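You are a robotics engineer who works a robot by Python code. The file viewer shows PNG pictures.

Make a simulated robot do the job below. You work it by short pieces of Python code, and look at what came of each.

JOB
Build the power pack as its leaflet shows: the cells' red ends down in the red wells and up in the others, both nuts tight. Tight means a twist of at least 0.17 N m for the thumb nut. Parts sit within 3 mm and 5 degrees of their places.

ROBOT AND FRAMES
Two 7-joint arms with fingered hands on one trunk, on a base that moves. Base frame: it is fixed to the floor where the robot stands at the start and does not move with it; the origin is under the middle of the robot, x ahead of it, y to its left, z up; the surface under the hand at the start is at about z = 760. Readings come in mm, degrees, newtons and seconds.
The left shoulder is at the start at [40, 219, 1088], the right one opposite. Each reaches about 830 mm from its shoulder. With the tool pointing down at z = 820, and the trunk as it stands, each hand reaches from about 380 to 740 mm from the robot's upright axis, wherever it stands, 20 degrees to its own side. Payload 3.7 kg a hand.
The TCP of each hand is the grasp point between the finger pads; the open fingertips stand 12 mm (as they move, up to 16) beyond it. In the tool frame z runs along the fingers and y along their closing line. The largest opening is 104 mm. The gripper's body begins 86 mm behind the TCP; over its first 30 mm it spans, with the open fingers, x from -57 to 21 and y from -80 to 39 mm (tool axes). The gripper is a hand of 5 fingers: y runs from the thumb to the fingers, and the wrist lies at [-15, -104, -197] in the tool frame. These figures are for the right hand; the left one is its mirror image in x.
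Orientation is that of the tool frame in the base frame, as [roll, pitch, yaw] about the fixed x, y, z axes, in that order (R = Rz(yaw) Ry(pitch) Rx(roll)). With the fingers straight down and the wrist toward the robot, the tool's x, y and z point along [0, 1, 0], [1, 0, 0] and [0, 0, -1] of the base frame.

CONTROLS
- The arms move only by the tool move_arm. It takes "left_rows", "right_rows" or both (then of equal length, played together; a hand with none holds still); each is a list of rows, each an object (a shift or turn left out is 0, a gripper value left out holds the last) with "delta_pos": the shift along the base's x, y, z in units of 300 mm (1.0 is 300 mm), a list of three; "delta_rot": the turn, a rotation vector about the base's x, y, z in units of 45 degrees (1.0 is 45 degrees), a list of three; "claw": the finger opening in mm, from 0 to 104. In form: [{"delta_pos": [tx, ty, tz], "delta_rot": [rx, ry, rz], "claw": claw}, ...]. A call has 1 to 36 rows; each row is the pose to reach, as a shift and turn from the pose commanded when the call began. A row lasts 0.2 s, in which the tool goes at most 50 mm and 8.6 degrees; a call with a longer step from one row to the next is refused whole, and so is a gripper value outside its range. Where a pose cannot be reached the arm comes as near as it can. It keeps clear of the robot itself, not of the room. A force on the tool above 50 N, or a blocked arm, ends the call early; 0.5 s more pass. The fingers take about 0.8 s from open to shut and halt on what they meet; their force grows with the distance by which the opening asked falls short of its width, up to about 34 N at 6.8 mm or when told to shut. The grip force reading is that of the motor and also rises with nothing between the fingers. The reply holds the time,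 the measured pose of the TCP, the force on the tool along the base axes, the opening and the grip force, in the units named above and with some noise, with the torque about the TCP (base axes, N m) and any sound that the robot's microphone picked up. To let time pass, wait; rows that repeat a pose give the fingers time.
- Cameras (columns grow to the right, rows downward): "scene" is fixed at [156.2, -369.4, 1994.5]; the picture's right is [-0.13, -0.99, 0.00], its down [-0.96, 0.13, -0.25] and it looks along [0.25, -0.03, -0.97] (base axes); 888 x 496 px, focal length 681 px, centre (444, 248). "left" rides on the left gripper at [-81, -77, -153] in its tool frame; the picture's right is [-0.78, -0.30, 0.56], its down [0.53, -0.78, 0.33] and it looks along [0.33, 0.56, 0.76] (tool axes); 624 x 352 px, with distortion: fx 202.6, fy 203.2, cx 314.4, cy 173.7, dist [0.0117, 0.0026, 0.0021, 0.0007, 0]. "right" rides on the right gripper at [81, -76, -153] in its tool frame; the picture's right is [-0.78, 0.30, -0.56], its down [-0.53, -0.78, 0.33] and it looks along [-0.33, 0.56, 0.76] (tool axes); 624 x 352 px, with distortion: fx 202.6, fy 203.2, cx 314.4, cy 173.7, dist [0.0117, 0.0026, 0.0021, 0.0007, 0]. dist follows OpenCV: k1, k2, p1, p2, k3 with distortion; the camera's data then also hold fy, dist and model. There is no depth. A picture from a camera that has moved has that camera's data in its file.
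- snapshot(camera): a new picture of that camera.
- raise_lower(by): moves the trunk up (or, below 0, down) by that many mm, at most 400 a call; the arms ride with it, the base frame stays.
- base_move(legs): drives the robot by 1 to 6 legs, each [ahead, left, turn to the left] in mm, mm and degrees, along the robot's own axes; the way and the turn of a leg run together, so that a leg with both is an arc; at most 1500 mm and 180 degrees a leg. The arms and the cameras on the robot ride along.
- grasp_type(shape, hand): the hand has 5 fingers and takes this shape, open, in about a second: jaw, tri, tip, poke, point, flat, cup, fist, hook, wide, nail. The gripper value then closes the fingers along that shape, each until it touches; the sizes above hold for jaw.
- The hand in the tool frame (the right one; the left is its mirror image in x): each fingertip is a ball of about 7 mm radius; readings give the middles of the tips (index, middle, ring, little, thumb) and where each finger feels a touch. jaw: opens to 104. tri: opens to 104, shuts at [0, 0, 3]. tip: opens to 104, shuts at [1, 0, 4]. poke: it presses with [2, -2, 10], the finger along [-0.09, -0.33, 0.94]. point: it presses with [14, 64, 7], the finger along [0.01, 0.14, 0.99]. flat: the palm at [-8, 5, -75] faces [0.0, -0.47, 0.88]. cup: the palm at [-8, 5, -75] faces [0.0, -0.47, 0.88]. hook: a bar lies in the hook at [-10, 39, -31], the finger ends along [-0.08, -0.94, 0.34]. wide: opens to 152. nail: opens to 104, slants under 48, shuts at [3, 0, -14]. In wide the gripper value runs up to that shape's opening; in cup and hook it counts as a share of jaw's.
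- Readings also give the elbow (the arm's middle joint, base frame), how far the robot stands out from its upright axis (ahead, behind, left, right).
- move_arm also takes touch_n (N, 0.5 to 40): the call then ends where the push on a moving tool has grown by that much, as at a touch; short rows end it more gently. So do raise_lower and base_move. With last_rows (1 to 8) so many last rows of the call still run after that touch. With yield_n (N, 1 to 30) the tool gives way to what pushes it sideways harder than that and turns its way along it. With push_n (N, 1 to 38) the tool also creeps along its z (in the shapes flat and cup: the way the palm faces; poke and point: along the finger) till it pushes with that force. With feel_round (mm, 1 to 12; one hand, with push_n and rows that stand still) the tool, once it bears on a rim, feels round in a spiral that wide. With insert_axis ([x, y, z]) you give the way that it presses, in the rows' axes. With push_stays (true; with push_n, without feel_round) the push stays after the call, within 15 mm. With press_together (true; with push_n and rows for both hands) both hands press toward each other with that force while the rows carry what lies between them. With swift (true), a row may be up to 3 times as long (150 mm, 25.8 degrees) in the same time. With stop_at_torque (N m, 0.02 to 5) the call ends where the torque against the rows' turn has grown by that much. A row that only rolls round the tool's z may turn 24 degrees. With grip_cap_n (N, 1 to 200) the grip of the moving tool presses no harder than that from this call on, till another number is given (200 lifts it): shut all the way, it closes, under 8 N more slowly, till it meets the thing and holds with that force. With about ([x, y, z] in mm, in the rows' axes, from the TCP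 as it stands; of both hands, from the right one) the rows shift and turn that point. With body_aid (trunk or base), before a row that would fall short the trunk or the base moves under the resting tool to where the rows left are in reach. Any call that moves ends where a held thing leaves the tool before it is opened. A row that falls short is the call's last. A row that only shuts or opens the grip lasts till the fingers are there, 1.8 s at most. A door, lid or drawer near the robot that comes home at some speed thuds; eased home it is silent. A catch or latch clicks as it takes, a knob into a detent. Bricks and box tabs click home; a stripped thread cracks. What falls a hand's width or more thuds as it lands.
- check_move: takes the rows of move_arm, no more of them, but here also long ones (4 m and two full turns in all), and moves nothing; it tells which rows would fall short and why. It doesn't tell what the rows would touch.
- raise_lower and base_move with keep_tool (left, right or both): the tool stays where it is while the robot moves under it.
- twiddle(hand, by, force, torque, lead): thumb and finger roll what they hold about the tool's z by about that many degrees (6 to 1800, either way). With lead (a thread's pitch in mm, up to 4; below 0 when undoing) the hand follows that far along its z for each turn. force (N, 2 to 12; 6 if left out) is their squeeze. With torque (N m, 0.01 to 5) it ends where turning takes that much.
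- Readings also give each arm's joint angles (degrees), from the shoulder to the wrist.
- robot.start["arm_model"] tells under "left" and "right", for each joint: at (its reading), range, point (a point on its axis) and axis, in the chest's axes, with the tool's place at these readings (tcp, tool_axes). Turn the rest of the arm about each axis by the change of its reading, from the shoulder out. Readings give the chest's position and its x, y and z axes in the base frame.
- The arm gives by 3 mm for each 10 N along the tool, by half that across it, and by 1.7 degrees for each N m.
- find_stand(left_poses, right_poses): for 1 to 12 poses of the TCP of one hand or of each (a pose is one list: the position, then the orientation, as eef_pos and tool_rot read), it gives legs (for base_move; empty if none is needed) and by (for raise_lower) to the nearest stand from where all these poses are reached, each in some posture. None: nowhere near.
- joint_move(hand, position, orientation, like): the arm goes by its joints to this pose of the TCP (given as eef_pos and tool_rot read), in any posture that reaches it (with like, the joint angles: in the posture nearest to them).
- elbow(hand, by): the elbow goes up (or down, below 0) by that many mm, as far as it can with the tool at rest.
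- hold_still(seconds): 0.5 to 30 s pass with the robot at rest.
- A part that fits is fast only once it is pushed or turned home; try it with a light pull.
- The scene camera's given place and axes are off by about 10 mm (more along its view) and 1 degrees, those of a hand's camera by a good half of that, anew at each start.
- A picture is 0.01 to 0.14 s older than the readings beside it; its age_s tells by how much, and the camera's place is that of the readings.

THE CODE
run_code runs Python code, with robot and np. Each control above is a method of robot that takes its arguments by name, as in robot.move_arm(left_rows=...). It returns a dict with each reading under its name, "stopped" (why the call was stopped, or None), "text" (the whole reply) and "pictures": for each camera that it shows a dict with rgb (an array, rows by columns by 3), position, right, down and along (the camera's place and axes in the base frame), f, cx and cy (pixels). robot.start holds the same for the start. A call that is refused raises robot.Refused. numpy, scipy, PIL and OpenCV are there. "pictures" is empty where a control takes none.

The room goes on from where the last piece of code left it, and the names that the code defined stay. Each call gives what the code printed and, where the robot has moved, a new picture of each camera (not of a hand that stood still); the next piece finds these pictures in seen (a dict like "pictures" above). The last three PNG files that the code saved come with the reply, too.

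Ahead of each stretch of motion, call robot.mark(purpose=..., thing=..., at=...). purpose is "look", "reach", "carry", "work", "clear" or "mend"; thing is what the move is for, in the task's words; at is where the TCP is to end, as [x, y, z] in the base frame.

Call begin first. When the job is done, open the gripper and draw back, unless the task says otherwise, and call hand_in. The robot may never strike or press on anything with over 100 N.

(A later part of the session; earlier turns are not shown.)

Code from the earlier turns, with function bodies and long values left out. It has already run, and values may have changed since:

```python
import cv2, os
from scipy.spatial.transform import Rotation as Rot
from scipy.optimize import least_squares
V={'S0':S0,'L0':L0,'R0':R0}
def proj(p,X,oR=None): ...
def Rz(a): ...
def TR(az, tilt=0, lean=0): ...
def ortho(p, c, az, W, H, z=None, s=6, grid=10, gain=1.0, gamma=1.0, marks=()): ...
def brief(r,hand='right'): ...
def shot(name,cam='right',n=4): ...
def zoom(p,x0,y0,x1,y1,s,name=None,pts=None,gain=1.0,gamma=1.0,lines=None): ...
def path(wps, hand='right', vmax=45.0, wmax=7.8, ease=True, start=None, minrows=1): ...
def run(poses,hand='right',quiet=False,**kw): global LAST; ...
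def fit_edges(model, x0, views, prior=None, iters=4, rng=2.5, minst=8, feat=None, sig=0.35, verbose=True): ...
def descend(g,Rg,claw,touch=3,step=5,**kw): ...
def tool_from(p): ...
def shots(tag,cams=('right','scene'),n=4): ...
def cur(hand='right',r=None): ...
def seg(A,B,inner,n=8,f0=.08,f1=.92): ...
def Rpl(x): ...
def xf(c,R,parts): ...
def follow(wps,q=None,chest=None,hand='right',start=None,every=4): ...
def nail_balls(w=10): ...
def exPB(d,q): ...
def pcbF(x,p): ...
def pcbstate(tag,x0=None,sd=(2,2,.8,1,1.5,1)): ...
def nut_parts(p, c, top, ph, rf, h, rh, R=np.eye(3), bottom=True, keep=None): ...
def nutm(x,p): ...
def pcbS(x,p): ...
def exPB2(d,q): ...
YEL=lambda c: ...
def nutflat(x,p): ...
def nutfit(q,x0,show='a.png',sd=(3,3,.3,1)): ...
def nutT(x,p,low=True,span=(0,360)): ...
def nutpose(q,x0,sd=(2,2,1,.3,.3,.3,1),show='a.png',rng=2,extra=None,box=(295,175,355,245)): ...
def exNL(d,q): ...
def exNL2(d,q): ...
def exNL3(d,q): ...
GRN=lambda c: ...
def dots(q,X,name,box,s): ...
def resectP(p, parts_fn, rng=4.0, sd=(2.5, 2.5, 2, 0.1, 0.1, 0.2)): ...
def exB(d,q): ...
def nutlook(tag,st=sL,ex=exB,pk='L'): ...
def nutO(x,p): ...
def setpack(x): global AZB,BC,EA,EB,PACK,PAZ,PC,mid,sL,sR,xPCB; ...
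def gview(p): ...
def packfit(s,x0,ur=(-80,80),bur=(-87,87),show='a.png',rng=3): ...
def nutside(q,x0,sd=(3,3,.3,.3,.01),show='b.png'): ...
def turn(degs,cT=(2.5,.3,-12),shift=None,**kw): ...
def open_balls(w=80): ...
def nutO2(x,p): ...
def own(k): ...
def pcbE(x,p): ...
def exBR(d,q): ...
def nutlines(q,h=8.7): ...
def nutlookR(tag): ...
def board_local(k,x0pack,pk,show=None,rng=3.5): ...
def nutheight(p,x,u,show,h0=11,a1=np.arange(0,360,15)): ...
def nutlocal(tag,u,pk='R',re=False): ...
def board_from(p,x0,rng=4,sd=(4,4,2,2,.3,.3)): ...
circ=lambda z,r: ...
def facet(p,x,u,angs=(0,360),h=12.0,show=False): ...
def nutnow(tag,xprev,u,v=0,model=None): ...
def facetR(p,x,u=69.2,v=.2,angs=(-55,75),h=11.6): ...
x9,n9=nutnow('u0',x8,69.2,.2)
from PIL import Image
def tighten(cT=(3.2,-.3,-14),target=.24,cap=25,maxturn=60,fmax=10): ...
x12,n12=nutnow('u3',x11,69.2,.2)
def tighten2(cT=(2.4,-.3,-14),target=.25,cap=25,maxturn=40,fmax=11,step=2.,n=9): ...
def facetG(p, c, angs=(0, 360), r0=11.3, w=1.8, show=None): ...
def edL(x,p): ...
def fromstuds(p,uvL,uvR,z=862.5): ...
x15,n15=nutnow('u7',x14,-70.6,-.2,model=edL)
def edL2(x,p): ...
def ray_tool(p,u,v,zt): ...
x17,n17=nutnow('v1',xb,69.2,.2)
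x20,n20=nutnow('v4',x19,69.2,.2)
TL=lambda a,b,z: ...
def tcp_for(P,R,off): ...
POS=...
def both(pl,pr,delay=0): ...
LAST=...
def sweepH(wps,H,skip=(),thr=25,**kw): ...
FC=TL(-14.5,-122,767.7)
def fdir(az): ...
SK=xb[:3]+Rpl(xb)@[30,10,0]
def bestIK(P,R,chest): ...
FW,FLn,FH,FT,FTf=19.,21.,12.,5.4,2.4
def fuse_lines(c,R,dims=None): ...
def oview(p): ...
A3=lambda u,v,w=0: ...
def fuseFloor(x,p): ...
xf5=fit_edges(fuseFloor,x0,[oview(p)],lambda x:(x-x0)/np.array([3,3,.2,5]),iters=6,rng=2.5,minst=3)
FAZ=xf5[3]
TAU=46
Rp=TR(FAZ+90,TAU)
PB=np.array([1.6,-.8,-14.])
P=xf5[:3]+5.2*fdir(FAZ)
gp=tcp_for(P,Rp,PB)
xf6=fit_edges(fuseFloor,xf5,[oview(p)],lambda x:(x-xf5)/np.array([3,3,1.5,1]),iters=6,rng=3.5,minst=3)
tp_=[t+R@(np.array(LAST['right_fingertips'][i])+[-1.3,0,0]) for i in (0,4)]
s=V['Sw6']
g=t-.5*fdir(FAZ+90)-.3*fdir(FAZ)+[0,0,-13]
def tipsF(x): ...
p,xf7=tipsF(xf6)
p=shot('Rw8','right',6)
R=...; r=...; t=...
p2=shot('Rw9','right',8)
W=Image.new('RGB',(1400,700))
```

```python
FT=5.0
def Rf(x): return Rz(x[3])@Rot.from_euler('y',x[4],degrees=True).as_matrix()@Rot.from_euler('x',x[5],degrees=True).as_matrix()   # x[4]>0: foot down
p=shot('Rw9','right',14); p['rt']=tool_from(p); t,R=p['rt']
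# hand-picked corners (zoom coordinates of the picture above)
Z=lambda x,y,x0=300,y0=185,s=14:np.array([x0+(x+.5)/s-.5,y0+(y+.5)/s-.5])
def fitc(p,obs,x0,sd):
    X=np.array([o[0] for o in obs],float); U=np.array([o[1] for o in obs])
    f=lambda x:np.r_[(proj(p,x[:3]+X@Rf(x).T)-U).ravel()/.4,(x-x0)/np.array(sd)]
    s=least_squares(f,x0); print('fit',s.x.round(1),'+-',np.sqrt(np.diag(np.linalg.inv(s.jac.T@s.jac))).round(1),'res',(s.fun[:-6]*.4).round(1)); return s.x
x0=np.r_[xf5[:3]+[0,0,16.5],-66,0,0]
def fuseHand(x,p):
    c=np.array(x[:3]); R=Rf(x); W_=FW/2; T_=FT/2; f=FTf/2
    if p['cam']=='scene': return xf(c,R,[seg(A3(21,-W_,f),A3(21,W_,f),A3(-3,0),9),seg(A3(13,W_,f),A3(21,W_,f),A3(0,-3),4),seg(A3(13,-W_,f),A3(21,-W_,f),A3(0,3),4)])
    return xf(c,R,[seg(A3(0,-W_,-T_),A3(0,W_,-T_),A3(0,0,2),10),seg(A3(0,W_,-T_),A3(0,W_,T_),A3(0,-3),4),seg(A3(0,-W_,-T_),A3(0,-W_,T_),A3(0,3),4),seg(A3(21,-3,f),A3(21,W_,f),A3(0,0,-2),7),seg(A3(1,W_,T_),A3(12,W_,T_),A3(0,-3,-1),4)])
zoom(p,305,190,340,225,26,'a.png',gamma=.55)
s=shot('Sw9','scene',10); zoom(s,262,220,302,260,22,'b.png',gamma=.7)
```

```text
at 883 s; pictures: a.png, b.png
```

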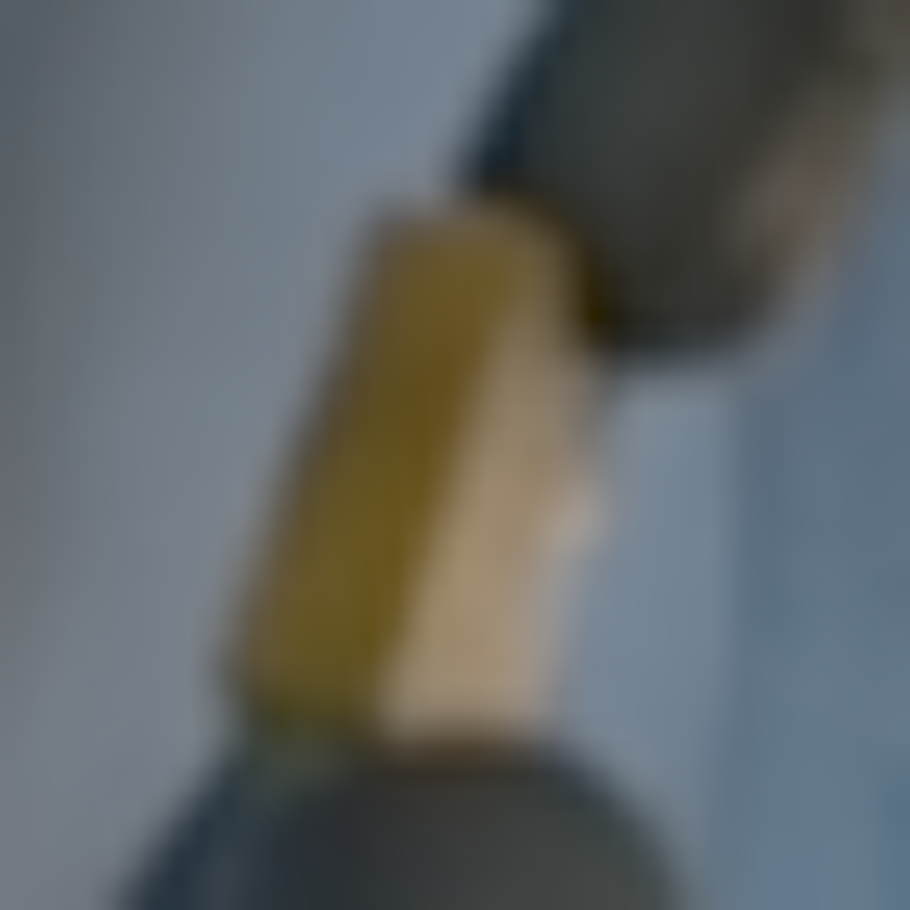

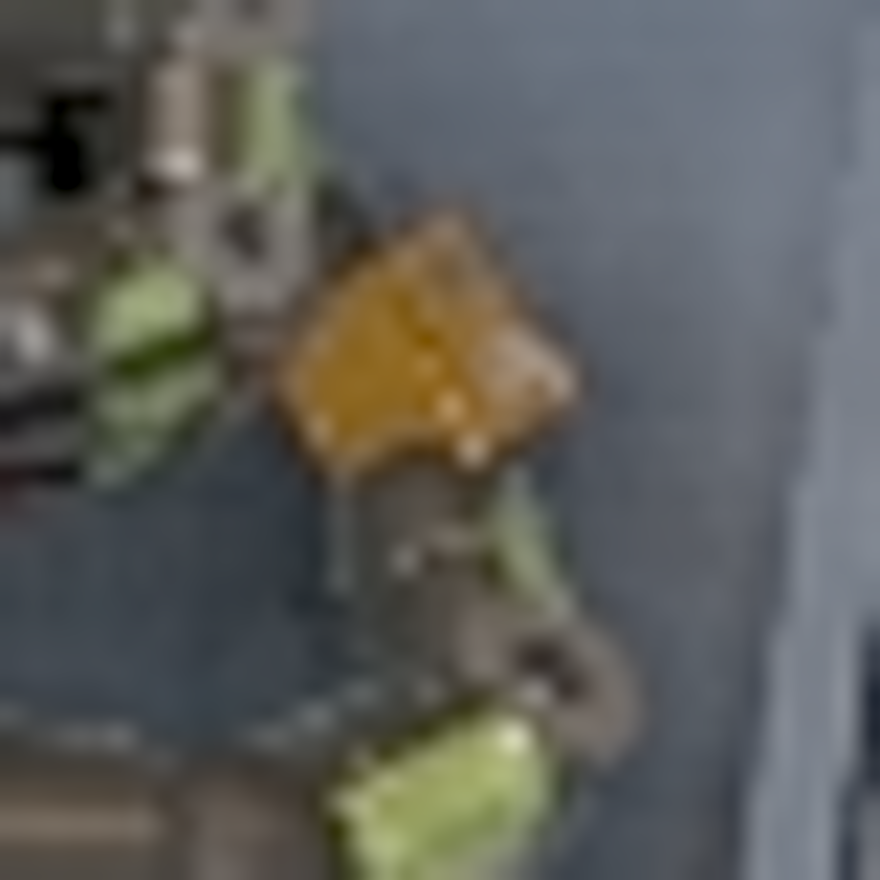

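```python
from scipy.ndimage import gaussian_filter
def box_faces(c,R,lo_,hi_,name):
    out=[]; lo_=np.array(lo_,float); hi_=np.array(hi_,float)
    for ax in range(3):
        for sg,val in ((-1,lo_[ax]),(1,hi_[ax])):
            i,j=[k for k in range(3) if k!=ax]; P=np.zeros((4,3)); P[:,ax]=val; P[:,i]=[lo_[i],hi_[i],hi_[i],lo_[i]]; P[:,j]=[lo_[j],lo_[j],hi_[j],hi_[j]]
            out.append((c+P@R.T,R[:,ax]*sg,'%s%d%+d'%(name,ax,sg)))
    return out
def polymask(uv,U,Vv,soft):
    # soft inside measure of a convex polygon
    ar=np.sum(uv[:,0]*np.roll(uv[:,1],-1)-uv[:,1]*np.roll(uv[:,0],-1)); m=np.ones_like(U)
    if abs(ar)<1e-6: return 0*m
    for k in range(len(uv)):
        a,b=uv[k],uv[(k+1)%len(uv)]; e=b-a; n=np.array([-e[1],e[0]])/(np.linalg.norm(e)+1e-9)*np.sign(ar)
        m*=np.clip(((U-a[0])*n[0]+(Vv-a[1])*n[1])/soft+.5,0,1)
    return m
def hullmask(X,p,U,Vv,soft):
    uv=proj(p,X); from scipy.spatial import ConvexHull; return polymask(uv[ConvexHull(uv).vertices],U,Vv,soft)
SPH=np.array([[np.cos(a)*np.cos(b),np.sin(a)*np.cos(b),np.sin(b)] for a in np.linspace(0,2*np.pi,14,endpoint=False) for b in np.linspace(-1.3,1.3,7)])
def fuse_layers(x,p,dims=None):
    W_,L_,H_,T_,Tf_=dims or (FW,FLn,FH,FT,FTf); c=np.array(x[:3]); R=Rf(x); cam=np.array(p['position']); cu=(cam-c)@R
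    head=box_faces(c,R,[0,-W_/2,-T_/2],[H_,W_/2,T_/2],'h'); foot=box_faces(c,R,[H_,-W_/2,-Tf_/2],[L_,W_/2,Tf_/2],'f'); sg=np.sign(cu[2])
    bl=[(c+np.array([[L_-6,v0,sg*Tf_/2],[L_,v0,sg*Tf_/2],[L_,v0+5,sg*Tf_/2],[L_-6,v0+5,sg*Tf_/2]])@R.T,R[:,2]*sg,'blade') for v0 in (-7,2)]
    fs=(foot+bl+head) if cu[0]<H_ else (head+foot+bl)
    return [(P,n) for P,nr,n in fs if (cam-P.mean(0))@nr>0]
def synth_fit(p,roi,layers,x0,sd,excl=None,blur=.75,ss=3,show=None,bgorder=2,verbose=True):
    x0=np.array(x0,float); u0,v0,u1,v1=roi; U,Vv=np.meshgrid(u0-.5+(np.arange((u1-u0)*ss)+.5)/ss,v0-.5+(np.arange((v1-v0)*ss)+.5)/ss)
    I=p['f32'][v0:v1,u0:u1].reshape(-1,3).astype(float); dn=lambda m:gaussian_filter(m,blur*ss,mode='nearest').reshape(v1-v0,ss,u1-u0,ss).mean((1,3)).ravel()
    wt=np.ones(len(I)) if excl is None else (dn(excl(U,Vv))<.12)*1.
    xs=(U-U.mean())/(u1-u0); ys=(Vv-Vv.mean())/(v1-v0); polys=[xs**i*ys**j for i in range(bgorder+1) for j in range(bgorder+1-i)]
    def model(x):
        Ls=layers(x,p); free=np.ones_like(U); M={}
        for P,n in Ls[::-1]:
            m=(polymask(proj(p,P),U,Vv,1/ss) if len(P)<=4 else hullmask(P,p,U,Vv,1/ss)); v=np.minimum(m,free) if True else m*free; M[n]=M.get(n,0)+v; free=free-v
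        A=np.array([dn(m) for m in M.values()]+[dn(free*q) for q in polys]).T; Aw=A*wt[:,None]
        k=np.linalg.solve(Aw.T@Aw+.02*np.eye(A.shape[1]),Aw.T@((I-I.mean(0))*wt[:,None])); return A@k+I.mean(0)
    def f(d):
        r=((model(x0+d)-I)*wt[:,None]).ravel()/4; return np.r_[np.sign(r)*np.sqrt(2*np.log1p(r*r/2)),d/np.array(sd)*3]
    def jac(d):
        f0=f(d); return np.array([(f(d+h*e)-f0)/h for h,e in zip(np.minimum(np.array(sd)*.05,.15),np.eye(len(d)))]).T
    s=least_squares(f,np.zeros(len(x0))+1e-3*np.array(sd),jac,x_scale=np.array(sd),max_nfev=25,method='lm'); x=x0+s.x
    if verbose: print('synth',x.round(2),'+-',(3*np.sqrt(np.diag(np.linalg.inv(s.jac.T@s.jac)))).round(2),'cost',round(s.cost))
    if show:
        sh=(v1-v0,u1-u0,3); pics=[I.reshape(sh),model(x).reshape(sh)*(.5+.5*wt.reshape(sh[:2])[...,None])]; z=min(600//sh[1],800//sh[0])
        Image.fromarray(np.hstack([(np.clip(cv2.resize(a.astype(np.float32),None,fx=z,fy=z,interpolation=cv2.INTER_CUBIC)/255,0,1)**.55*255).astype(np.uint8) for a in pics])).save(show)
    return x
def fingermask(p,tips,rad=(7.6,8.4)):
    t,R=p['rt']; ix=np.array(tips[0])+[-1.3,0,0]; th=np.array(tips[4])+[-1.3,0,0]
    caps=[np.vstack([ix+SPH*rad[0],ix+[0,13,-8]+SPH*8.5]),np.vstack([ix+[0,13,-8]+SPH*8.5,ix+[0,30,-26]+SPH*9.5]),np.vstack([th+SPH*rad[1],th+[0,-24,-9]+SPH*9.5])]
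    return lambda U,Vv:np.clip(sum(hullmask(t+C@R.T,p,U,Vv,.3) for C in caps),0,1)
p=V['Rw9']; tipsW=LAST['right_fingertips']
x0=np.r_[xf5[:3]+[0,0,16.0],-66,-4,0]
xh9=synth_fit(p,(308,192,334,222),fuse_layers,x0,[1.5,1.5,1.5,4,6,4],excl=fingermask(p,tipsW),show='a.png')
p8=V['Rw8']; xh8=synth_fit(p8,(308,192,334,222),fuse_layers,np.r_[xf5[:3],-66,0,0],[1.5,1.5,1.5,4,6,4],excl=fingermask(p8,tipsW),show='b.png')
p5=V['Rw5']; u,v=proj(p5,FC[None])[0].astype(int)
xd=synth_fit(p5,(u-15,v-18,u+13,v+17),lambda x,p:fuse_layers(x[:6],p,(19.,*x[6:10])),np.r_[xf5[:4],0,0,21,12,5,2.4],[1.5,1.5,.3,3,.3,.3,1,1,1,1],show='c.png')
```

```text
synth [515.55 -66.33 783.27 -65.25  -2.65   1.48] +- [0.64 0.57 0.21 1.14 0.58 0.6 ] cost 687
synth [522.26 -66.22 769.4  -61.6   -8.1    6.63] +- [0.99 0.89 0.29 2.74 0.56 1.2 ] cost 862
synth [521.71 -70.77 767.26 -64.52   0.13   0.16  20.71  12.08   5.3    2.34] +- [0.19 0.14 0.23 0.39 0.28 0.25 0.19 0.37 0.25 0.42] cost 1003
at 883 s; pictures: a.png, b.png, c.png
```

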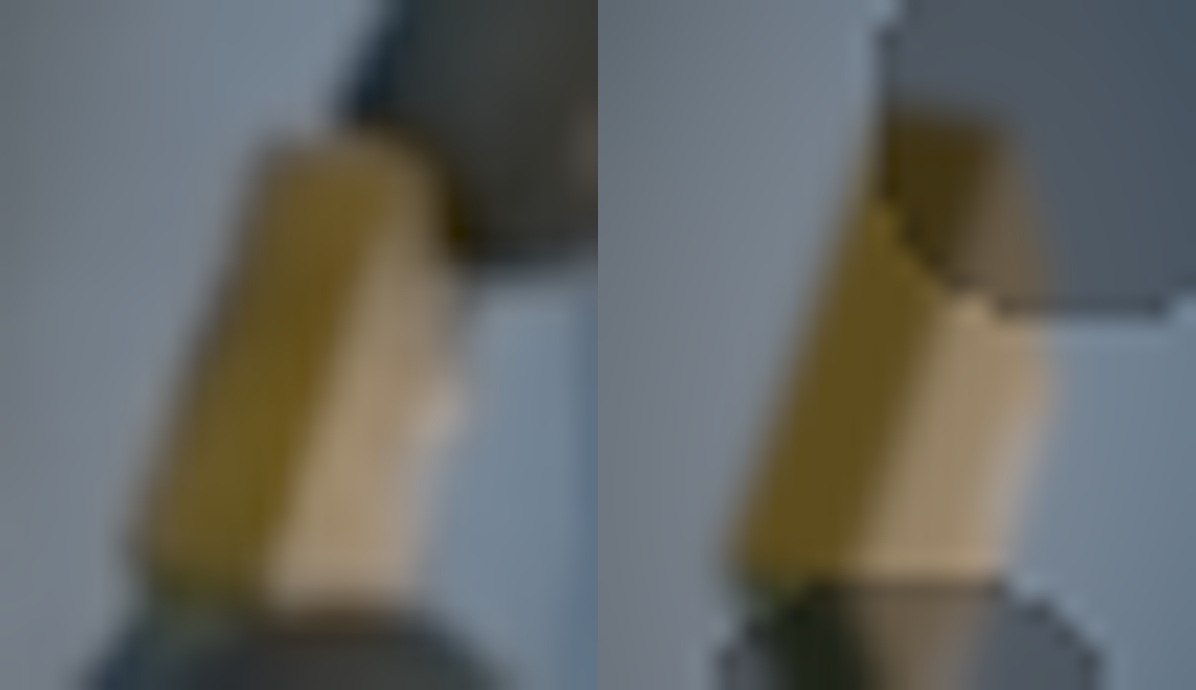

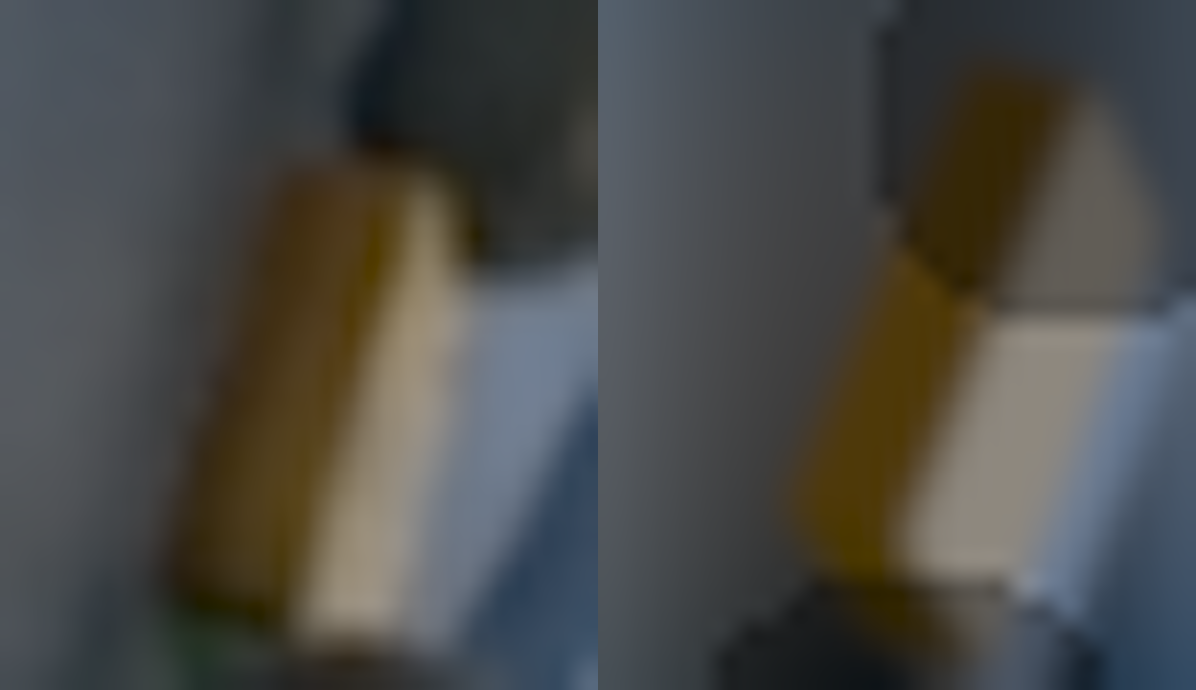

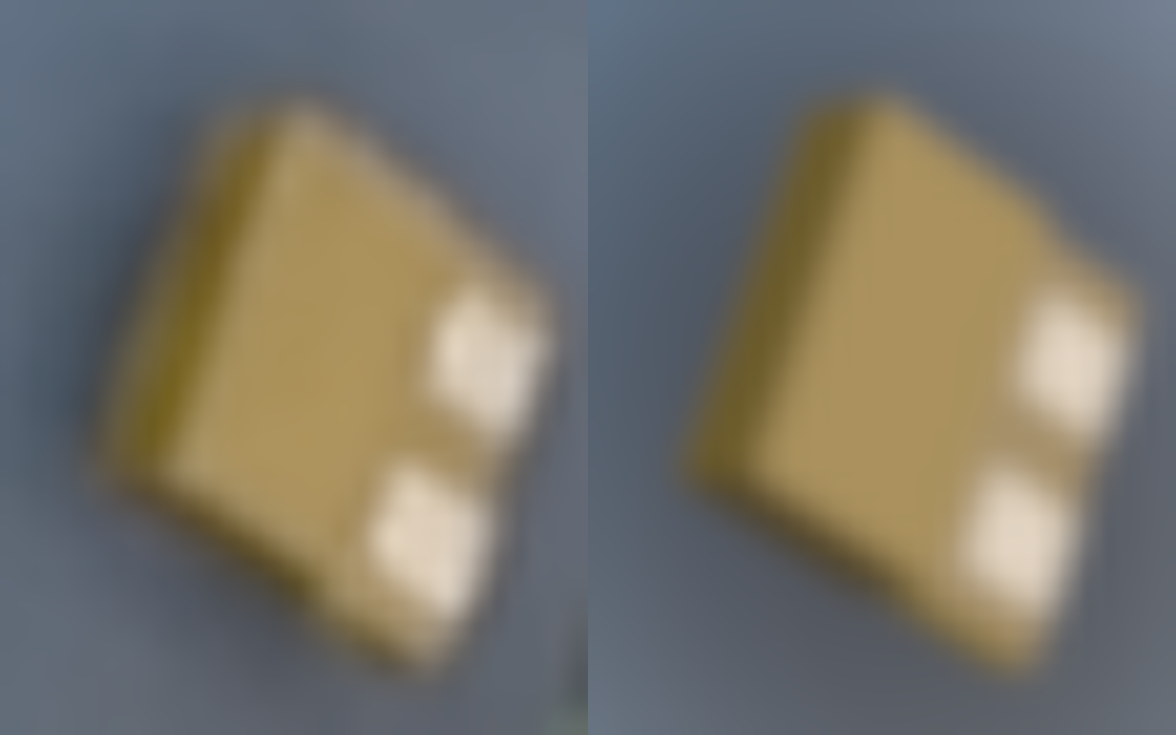

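```python
t,R=cur(); pb=t+R@PB
R1=TR(32,5); P1=pb+np.array([-8,-55,22]); 
wps=[(tcp_for(P1,R1,PB),R1,None)]
sweepH(wps,nail_balls(16))
r=run(path(wps,vmax=12,wmax=6))
p=shot('Rx0','right',10); p['rt']=tool_from(p); s=shot('Sx0','scene',4)
W=Image.new('RGB',(1400,700)); W.paste(zoom(V['Rw9'],300,185,350,235,14,gamma=.55),(0,0)); W.paste(zoom(p,300,185,350,235,14,gamma=.55),(700,0)); W.save('a.png')
```

```text
clear {'table': (17.5, 0.05), 'ribR': (17.0, 0.29), 'rimN': (24.9, 0.05), 'floor': (16.0, 0.05)}
t 885.0 stopped: None | pos [518.3, -132.0, 797.5] rot [179.5, 5.0, 121.3] F [-0.2, 0.4, 0.5] T [-0.03, 0.0, 0.03] w 12.7 gf 3.4
  q [99.8, 42.0, -102.9, 108.3, 66.1, -54.8, 43.3] tips [3.2, 13.4, -12.2] [3.2, -16.8, -14.9] chest [1.9, -21.4, 995.2]
  >> right_touch: [[3.3, 7.5, -10.5], -, -, -, [2.3, -10.9, -10.0]]
  >> right joints allow a turn about the tool's z of: [150.0, -180.0]
at 885 s; pictures: scene, right, a.png
```

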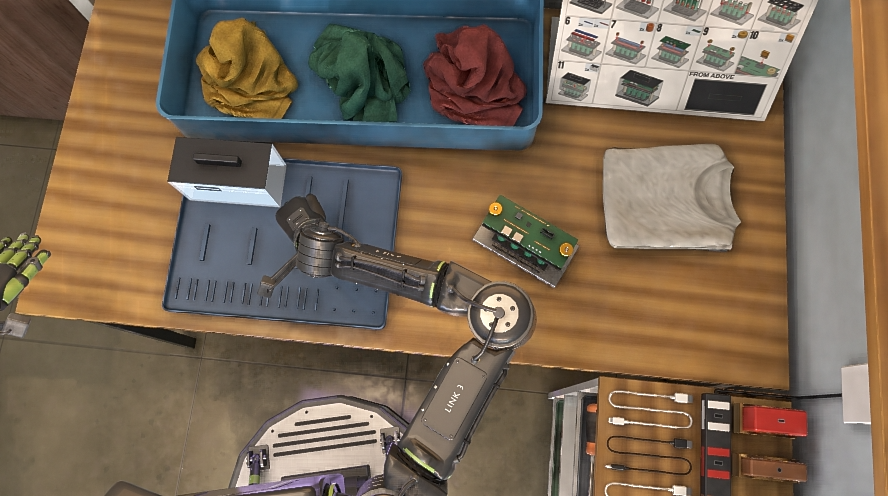

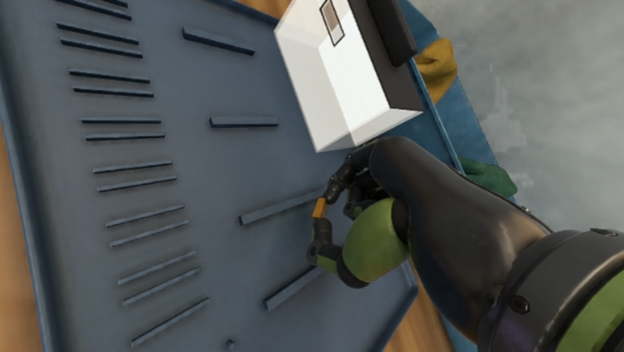

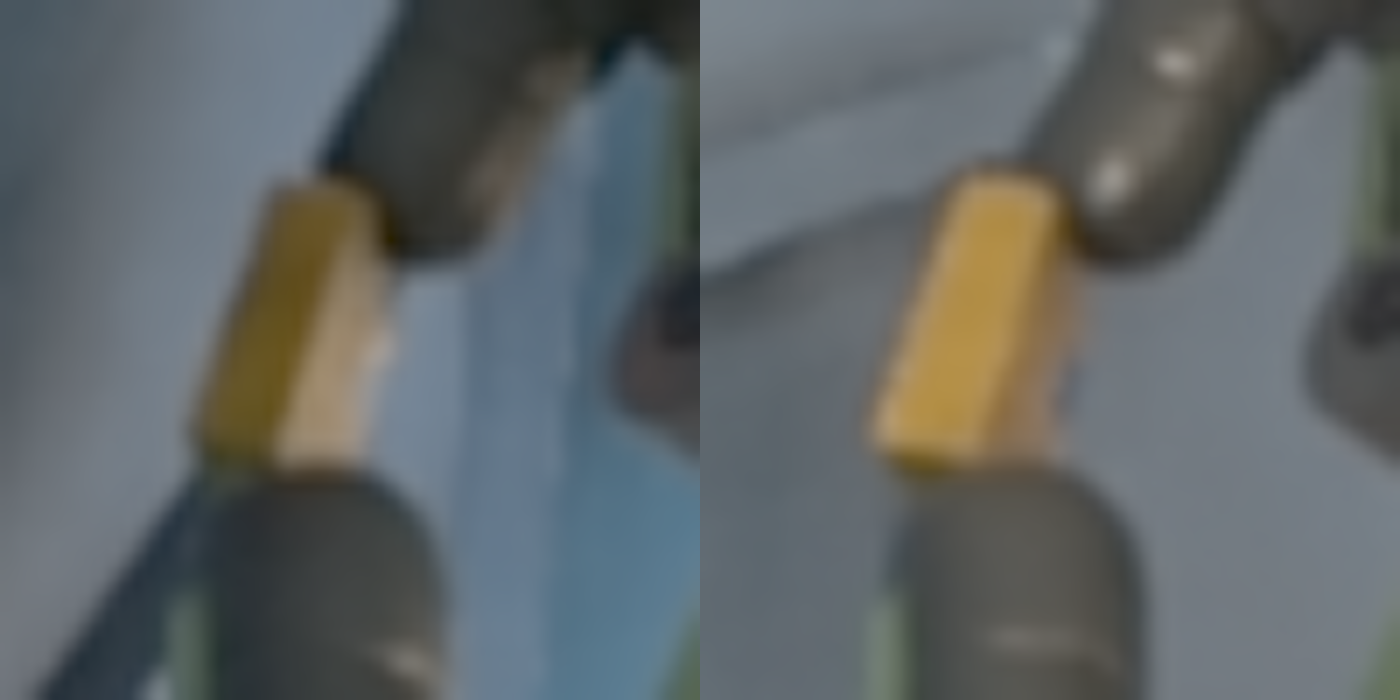

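```python
FLn,FH,FT,FTf=20.7,12.1,5.3,2.3
def pose_of(c,R):
    e=Rot.from_matrix(R).as_euler('ZYX',degrees=True); return np.r_[c,e]
def toolcam(p):
    t,R=p['rt']; q=dict(p); q['position']=(np.array(p['position'])-t)@R
    for k in ('right','down','along'): q[k]=np.array(p[k])@R
    return q
RF0=np.array([[-np.cos(np.radians(46)),0,np.sin(np.radians(46))],[0,1,0],[-np.sin(np.radians(46)),0,-np.cos(np.radians(46))]]).T  # fuse axes in the tool as picked
def inhand(y): return np.array(y[:3]),RF0@Rf(np.r_[0,0,0,y[3:6]])
def hand_layers(tips):
    def L(y,q):
        c,R=inhand(y); ix=np.array(tips[0])+[-1.3+y[6],y[7],0]; th=np.array(tips[4])+[-1.3+y[8],y[9],0]
        W_,L_,H_,T_,Tf_=FW,FLn,FH,FT,FTf; cam=np.array(q['position'])
        fs=box_faces(c,R,[H_,-W_/2,-Tf_/2],[L_,W_/2,Tf_/2],'f')+box_faces(c,R,[0,-W_/2,-T_/2],[H_,W_/2,T_/2],'h')
        return [(np.vstack([ix+SPH*6.6,ix+[0,13,-8]+SPH*7]),'ix')]+[(P,n) for P,nr,n in fs if (cam-P.mean(0))@nr>0]+[(np.vstack([th+SPH*7.3,th+[0,-24,-9]+SPH*8]),'th')]
    return L
print(np.linalg.det(RF0),(Rp.T@Rz(FAZ)).round(2),RF0.round(2))
y0=np.r_[np.array([1.9,-1.7,-13.5])+RF0@[-5,0,-4.2],0,-2,0,0,0,0,0]; YY={}
for k,nm in [('Rw9','a.png'),('Rx0','b.png')]:
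    q=toolcam(V[k]); YY[k]=synth_fit(q,(308,192,332,222),hand_layers(LAST['right_fingertips']),y0,[1,1,1,3,5,3,1,1,1,1],show=nm,bgorder=1)
    c,R=inhand(YY[k]); print(k,'index ball in fuse frame',((np.array(LAST['right_fingertips'][0])+[-1.3+YY[k][6],YY[k][7],0]-c)@R).round(1),'thumb',((np.array(LAST['right_fingertips'][4])+[-1.3+YY[k][8],YY[k][9],0]-c)@R).round(1))
```

```text
0.9999999999999999 [[-0.69 -0.   -0.72]
 [-0.    1.    0.  ]
 [ 0.72  0.   -0.69]] [[-0.69  0.   -0.72]
 [ 0.    1.    0.  ]
 [ 0.72  0.   -0.69]]
synth [  9.46  -2.4  -14.97  -1.51  -1.98   1.03  -0.93   0.12  -0.68   1.49] +- [0.36 0.37 0.65 1.39 0.53 0.56 0.11 0.17 0.16 0.08] cost 1070
Rw9 index ball in fuse frame [ 7.6 16.2  3.6] thumb [  6.3 -12.6   5.9]
synth [  9.59  -1.52 -13.91  -3.24  -4.33   1.09  -0.62  -0.73  -0.59   1.46] +- [0.36 0.35 0.66 0.91 1.18 0.62 0.26 0.37 0.28 0.15] cost 1512
Rx0 index ball in fuse frame [ 6.5 14.6  4. ] thumb [  6.3 -13.4   6.4]
at 885 s; pictures: a.png, b.png
```

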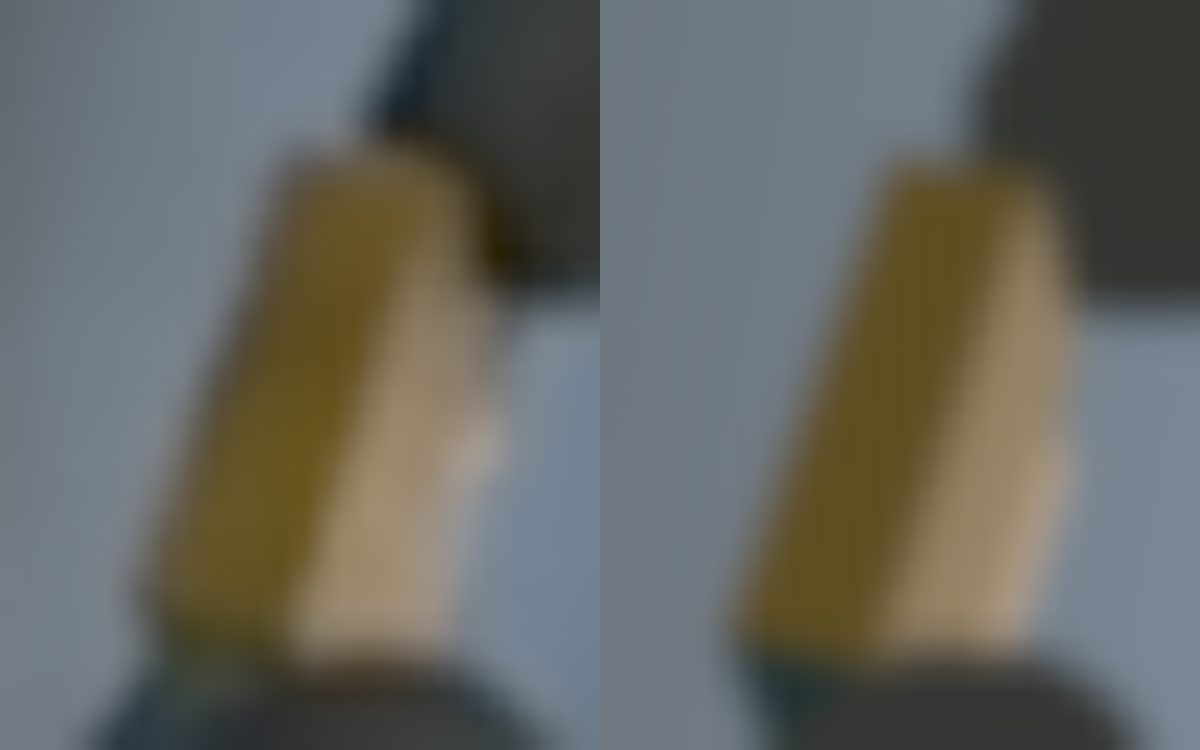

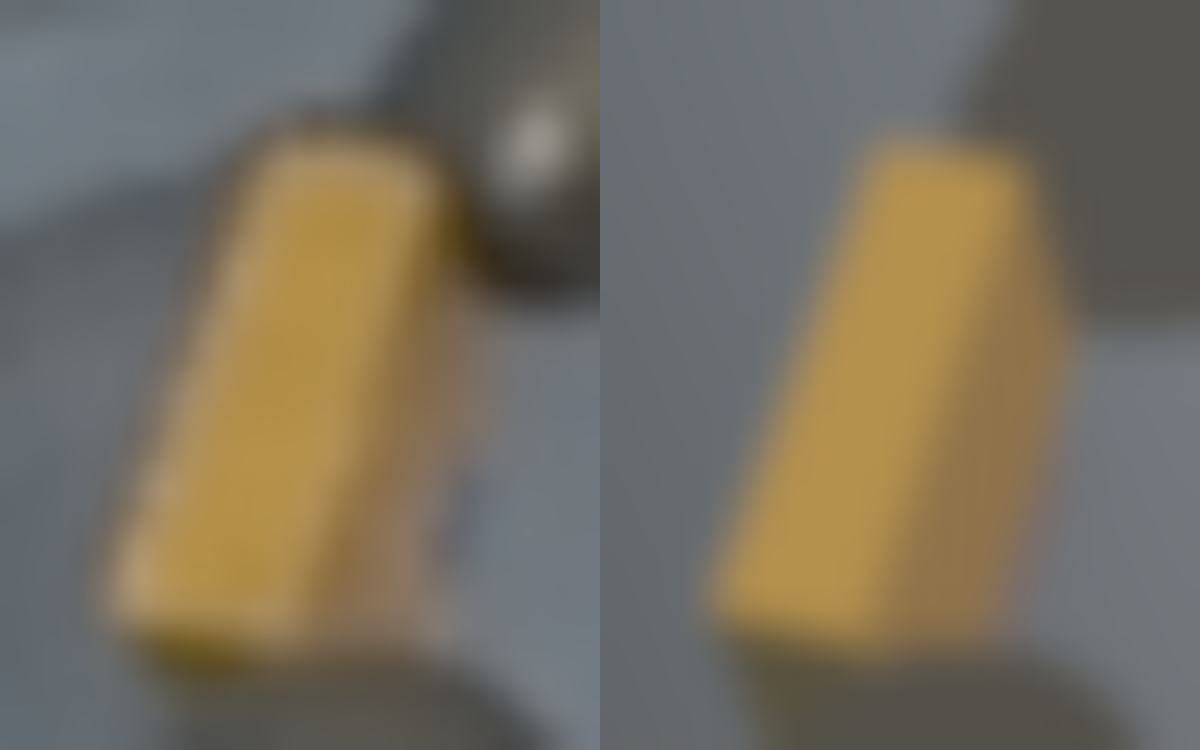

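```python
YH=np.array([9.5,-1.9,-14.4,-1.8,-3,1.]); cF,RFt=inhand(YH); FOOT=cF+RFt@[FLn,0,0]; print('foot end in tool',FOOT)
def fuse_target(az_pack,pitch=0):
    eb=fdir(az_pack); u=np.array([0,0,-1.]); w=eb; v=np.cross(w,u); Rw=np.c_[u,v,w]
    return Rot.from_rotvec(v*np.radians(pitch)).as_matrix()@Rw@RFt.T
Ri=fuse_target(-39.7); print('tool y az',np.degrees(np.arctan2(Ri[1,1],Ri[0,1])),'tool z',Ri[:,2], 'tilt',np.degrees(np.arccos(-Ri[2,2])))
gi=tcp_for(SK+[0,0,12],Ri,FOOT); print(gi)
t,R=cur(); q=np.array(LAST['right_joint angles'])
for dx,dy in [(0,-130),(60,-100),(80,-110),(60,-130)]:
    ch=np.array(LAST['chest position'])+[dx,dy,0]; print('---',dx,dy)
    st=(t+[dx,dy,0],R); Rm=TR(45,-20)
    qq=follow([(np.array([480,-420,900.]),Rm,None),(gi+[0,0,30],Ri,None),(gi,Ri,None)],q=q,chest=ch,start=st,every=2)
    print({k:'%.0f/%.0f/m%.0f'%bestIK(*POS[k],ch)[1:] for k in ('cov','covup','cov2','cov3')})
```

```text
foot end in tool [-5.63 -2.55 -0.29]
tool y az 51.20576435938428 tool z [-0.56  0.47 -0.68] tilt 47.02776320521273
[ 440.09 -551.54  865.  ]
--- 0 -130
[ 101.   45. -102.  108.   71.  -54.   38.] err 0.0 elbow [ 276. -578. 1037.] cam-forearm 109
[ 99.  65. -88.  85. 126. -74. -19.] err 0.0 elbow [ 190. -648. 1021.] cam-forearm 106
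[  87.   60.  -87.   44.  145. -107.  -43.] err 0.0 elbow [ 217. -633.  989.] cam-forearm 70
{'cov': '14/4/m0', 'covup': '13/4/m0', 'cov2': '0/0/m22', 'cov3': '0/0/m26'}
--- 60 -100
[ 101.   45. -102.  109.   70.  -54.   40.] err 0.0 elbow [ 335. -549. 1037.] cam-forearm 109
[104.  75. -91. 101. 122. -70. -13.] err 0.0 elbow [ 200. -640. 1021.] cam-forearm 109
[  91.   72.  -94.   57.  148. -106.  -44.] err 0.0 elbow [ 216. -634.  997.] cam-forearm 69
{'cov': '0/0/m10', 'covup': '0/0/m12', 'cov2': '0/0/m5', 'cov3': '0/0/m17'}
--- 80 -110
[ 101.   45. -102.  110.   70.  -54.   40.] err 0.0 elbow [ 355. -559. 1037.] cam-forearm 109
[105.  77. -91. 107. 121. -69. -10.] err 0.0 elbow [ 207. -653. 1020.] cam-forearm 109
[  93.   77.  -96.   65.  149. -102.  -42.] err 0.0 elbow [ 210. -653.  999.] cam-forearm 73
{'cov': '0/0/m10', 'covup': '0/0/m13', 'cov2': '0/0/m3', 'cov3': '0/0/m12'}
--- 60 -130
[ 101.   45. -102.  109.   70.  -54.   40.] err 0.0 elbow [ 335. -579. 1037.] cam-forearm 109
[103.  74. -90. 102. 124. -70. -12.] err 0.0 elbow [ 202. -669. 1020.] cam-forearm 109
[  91.   74.  -94.   65.  149. -100.  -40.] err 0.0 elbow [ 207. -668.  997.] cam-forearm 77
{'cov': '0/0/m3', 'covup': '0/0/m5', 'cov2': '0/0/m5', 'cov3': '0/0/m14'}
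at 885 s; pictures: none, as the robot has not moved
```

```python
robot.mark(purpose='carry',thing='fuse',at=gi.round(0).tolist())
r=robot.base_move(legs=[[70,-110,0]]); LAST=r; brief(r); print(r['robot x, y, heading'])
p=shot('Rx1','right',10); p['rt']=tool_from(p); s=shot('Sx1','scene',4)
W=Image.new('RGB',(1400,700)); W.paste(zoom(V['Rx0'],300,185,350,235,14,gamma=.55),(0,0)); W.paste(zoom(p,300,185,350,235,14,gamma=.55),(700,0)); W.save('a.png')
def ocent(p,roi=(308,192,332,222)):
    f=p['f32'][roi[1]:roi[3],roi[0]:roi[2]]; o=np.clip((f[...,0]-f[...,2])/ (f.sum(2)/3+10)-.35,0,None); Y,X=np.mgrid[roi[1]:roi[3],roi[0]:roi[2]]; return np.array([(o*X).sum(),(o*Y).sum()])/o.sum(),o.sum()
for k in ('Rw9','Rx0','Rx1'): print(k,ocent(V[k]))
q=toolcam(p); YY['Rx1']=synth_fit(q,(308,192,332,222),hand_layers(LAST['right_fingertips']),y0,[1,1,1,3,5,3,1,1,1,1],bgorder=1)
```

```text
t 886.9 stopped: None | pos [586.5, -242.4, 796.5] rot [179.7, 4.8, 121.2] F [-0.1, 0.0, -0.6] T [-0.04, 0.01, 0.01] w 12.7 gf 2.8
  q [99.9, 42.0, -102.9, 108.4, 66.4, -54.8, 43.1] tips [3.2, 13.4, -12.2] [3.2, -16.8, -14.9] chest [71.5, -131.5, 996.6]
  >> right_touch: [[4.7, 7.8, -11.3], -, -, -, [2.8, -11.4, -9.8]]
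[70.7, -130.5, -0.3]
Rw9 (array([320.27, 207.87]), np.float32(72.63027))
Rx0 (array([319.62, 207.96]), np.float32(129.84438))
Rx1 (array([319.54, 207.73]), np.float32(109.30616))
synth [  9.84  -1.72 -14.43  -3.11  -3.68   0.83  -0.68  -0.73  -0.15   1.33] +- [0.33 0.32 0.61 0.8  0.75 0.48 0.22 0.35 0.37 0.19] cost 1125
at 887 s; pictures: scene, right, left, a.png
```

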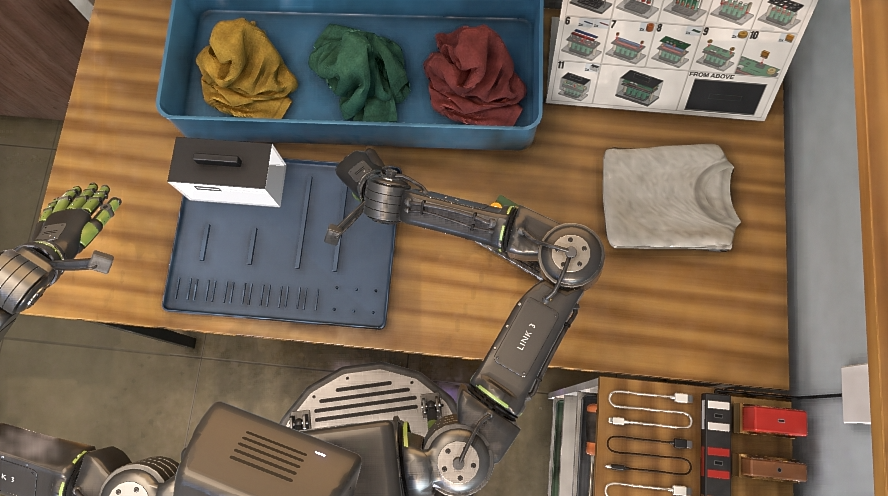

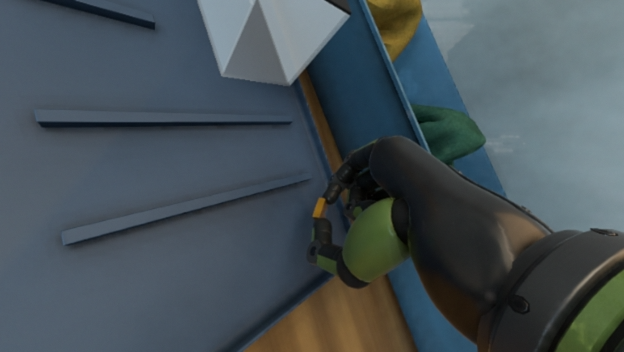

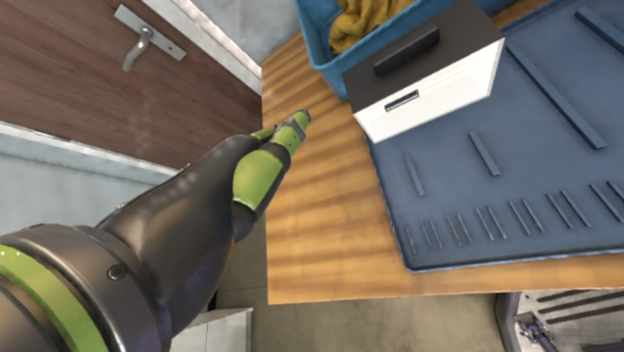

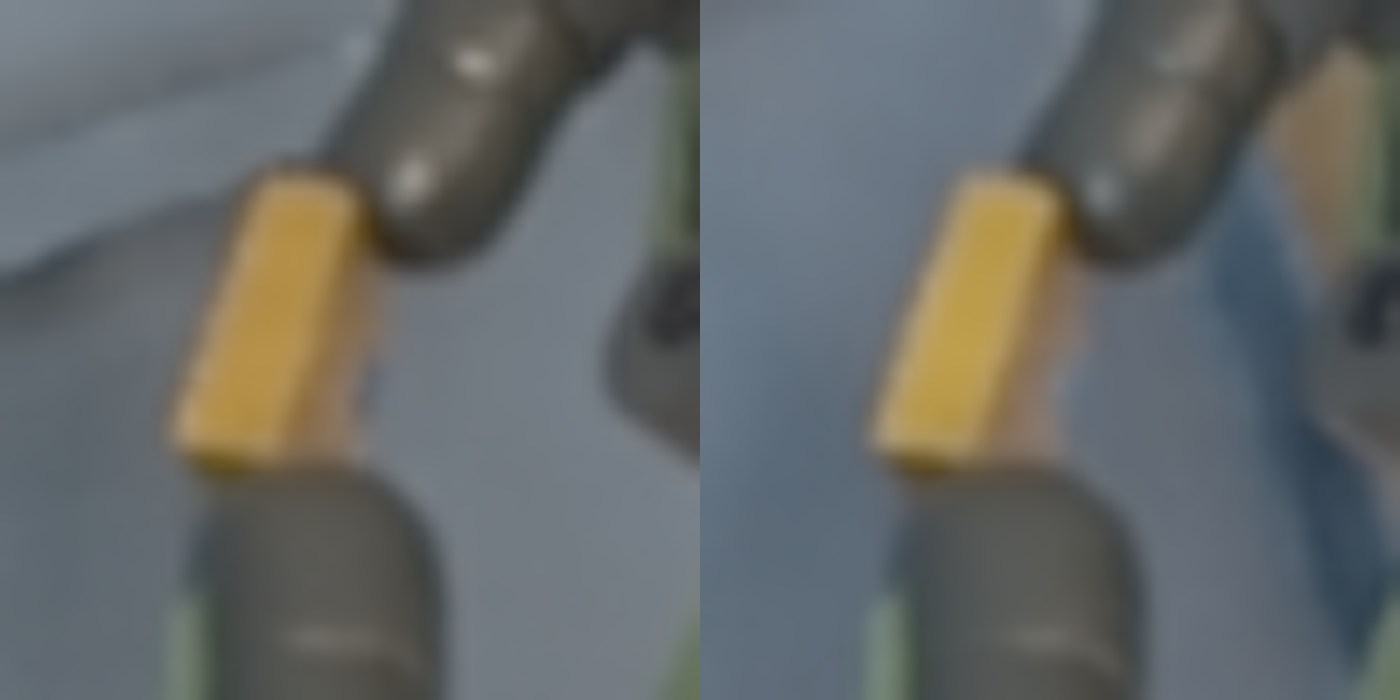

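```python
def socket_layers(c,R,L_,W_,H_,wl,ww,cam):
    l,w=L_/2,W_/2; li,wi=l-wl,w-ww; T=lambda P:c+np.array(P,float)@R.T
    out=[(T([[-li,-wi,0],[li,-wi,0],[li,wi,0],[-li,wi,0]]),'sbot')]
    for P,nr,n in box_faces(c,R,[-li,-wi,0],[li,wi,H_],'si'):
        if '2' not in n and (cam-P.mean(0))@nr<0: out.append((P,n))
    for P,nr,n in box_faces(c,R,[-l,-w,0],[l,w,H_],'so'):
        if '2' not in n and (cam-P.mean(0))@nr>0: out.append((P,n))
    for a0,a1,b0,b1 in ((-l,l,-w,-wi),(-l,l,wi,w),(-l,-li,-wi,wi),(li,l,-wi,wi)): out.append((T([[a0,b0,H_],[a1,b0,H_],[a1,b1,H_],[a0,b1,H_]]),'stop'))
    return out
for k,x,nm in [('Rv4',x20,'a.png'),('Rv1',x17,'b.png'),('Ru3',x12,'c.png'),('Ru0',x9,None),('Ru7',x15,None)]:
    p=V[k]; Rb=Rpl(x); lay=lambda y,p:socket_layers(x[:3]+Rb@[y[0],y[1],0],Rb,*y[2:7],np.array(p['position']))
    uv=proj(p,x[:3]+np.array([[a,b,z] for a in (17,43) for b in (4,16) for z in (0,9)])@Rb.T); roi=(int(uv[:,0].min())-2,int(uv[:,1].min())-2,int(uv[:,0].max())+3,int(uv[:,1].max())+3)
    print(k,end=' '); synth_fit(p,roi,lay,[30,10,24,9.5,8,2.2,2.],[1.5,1.5,1,1,2,.6,.6],show=nm)
```

```text
Rv4 synth [28.22 10.39 23.93  9.09  8.72  2.03  2.09] +- [0.17 0.15 0.26 0.18 0.37 0.15 0.13] cost 872
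Rv1 synth [28.11  9.68 23.52  9.03  9.56  1.65  2.14] +- [0.13 0.22 0.26 0.24 0.35 0.18 0.15] cost 1587
Ru3 synth [27.53 10.11 24.01  8.64  8.45  1.99  1.87] +- [0.22 0.07 0.27 0.16 0.44 0.15 0.11] cost 1057
Ru0 synth [27.94  9.52 23.41  9.29  9.8   1.62  2.35] +- [0.1  0.15 0.2  0.18 0.21 0.14 0.12] cost 2147
Ru7 synth [28.55  9.56 23.74  9.38  9.75  2.    2.32] +- [0.22 0.17 0.29 0.24 0.21 0.23 0.19] cost 3323
at 887 s; pictures: a.png, b.png, c.png
```

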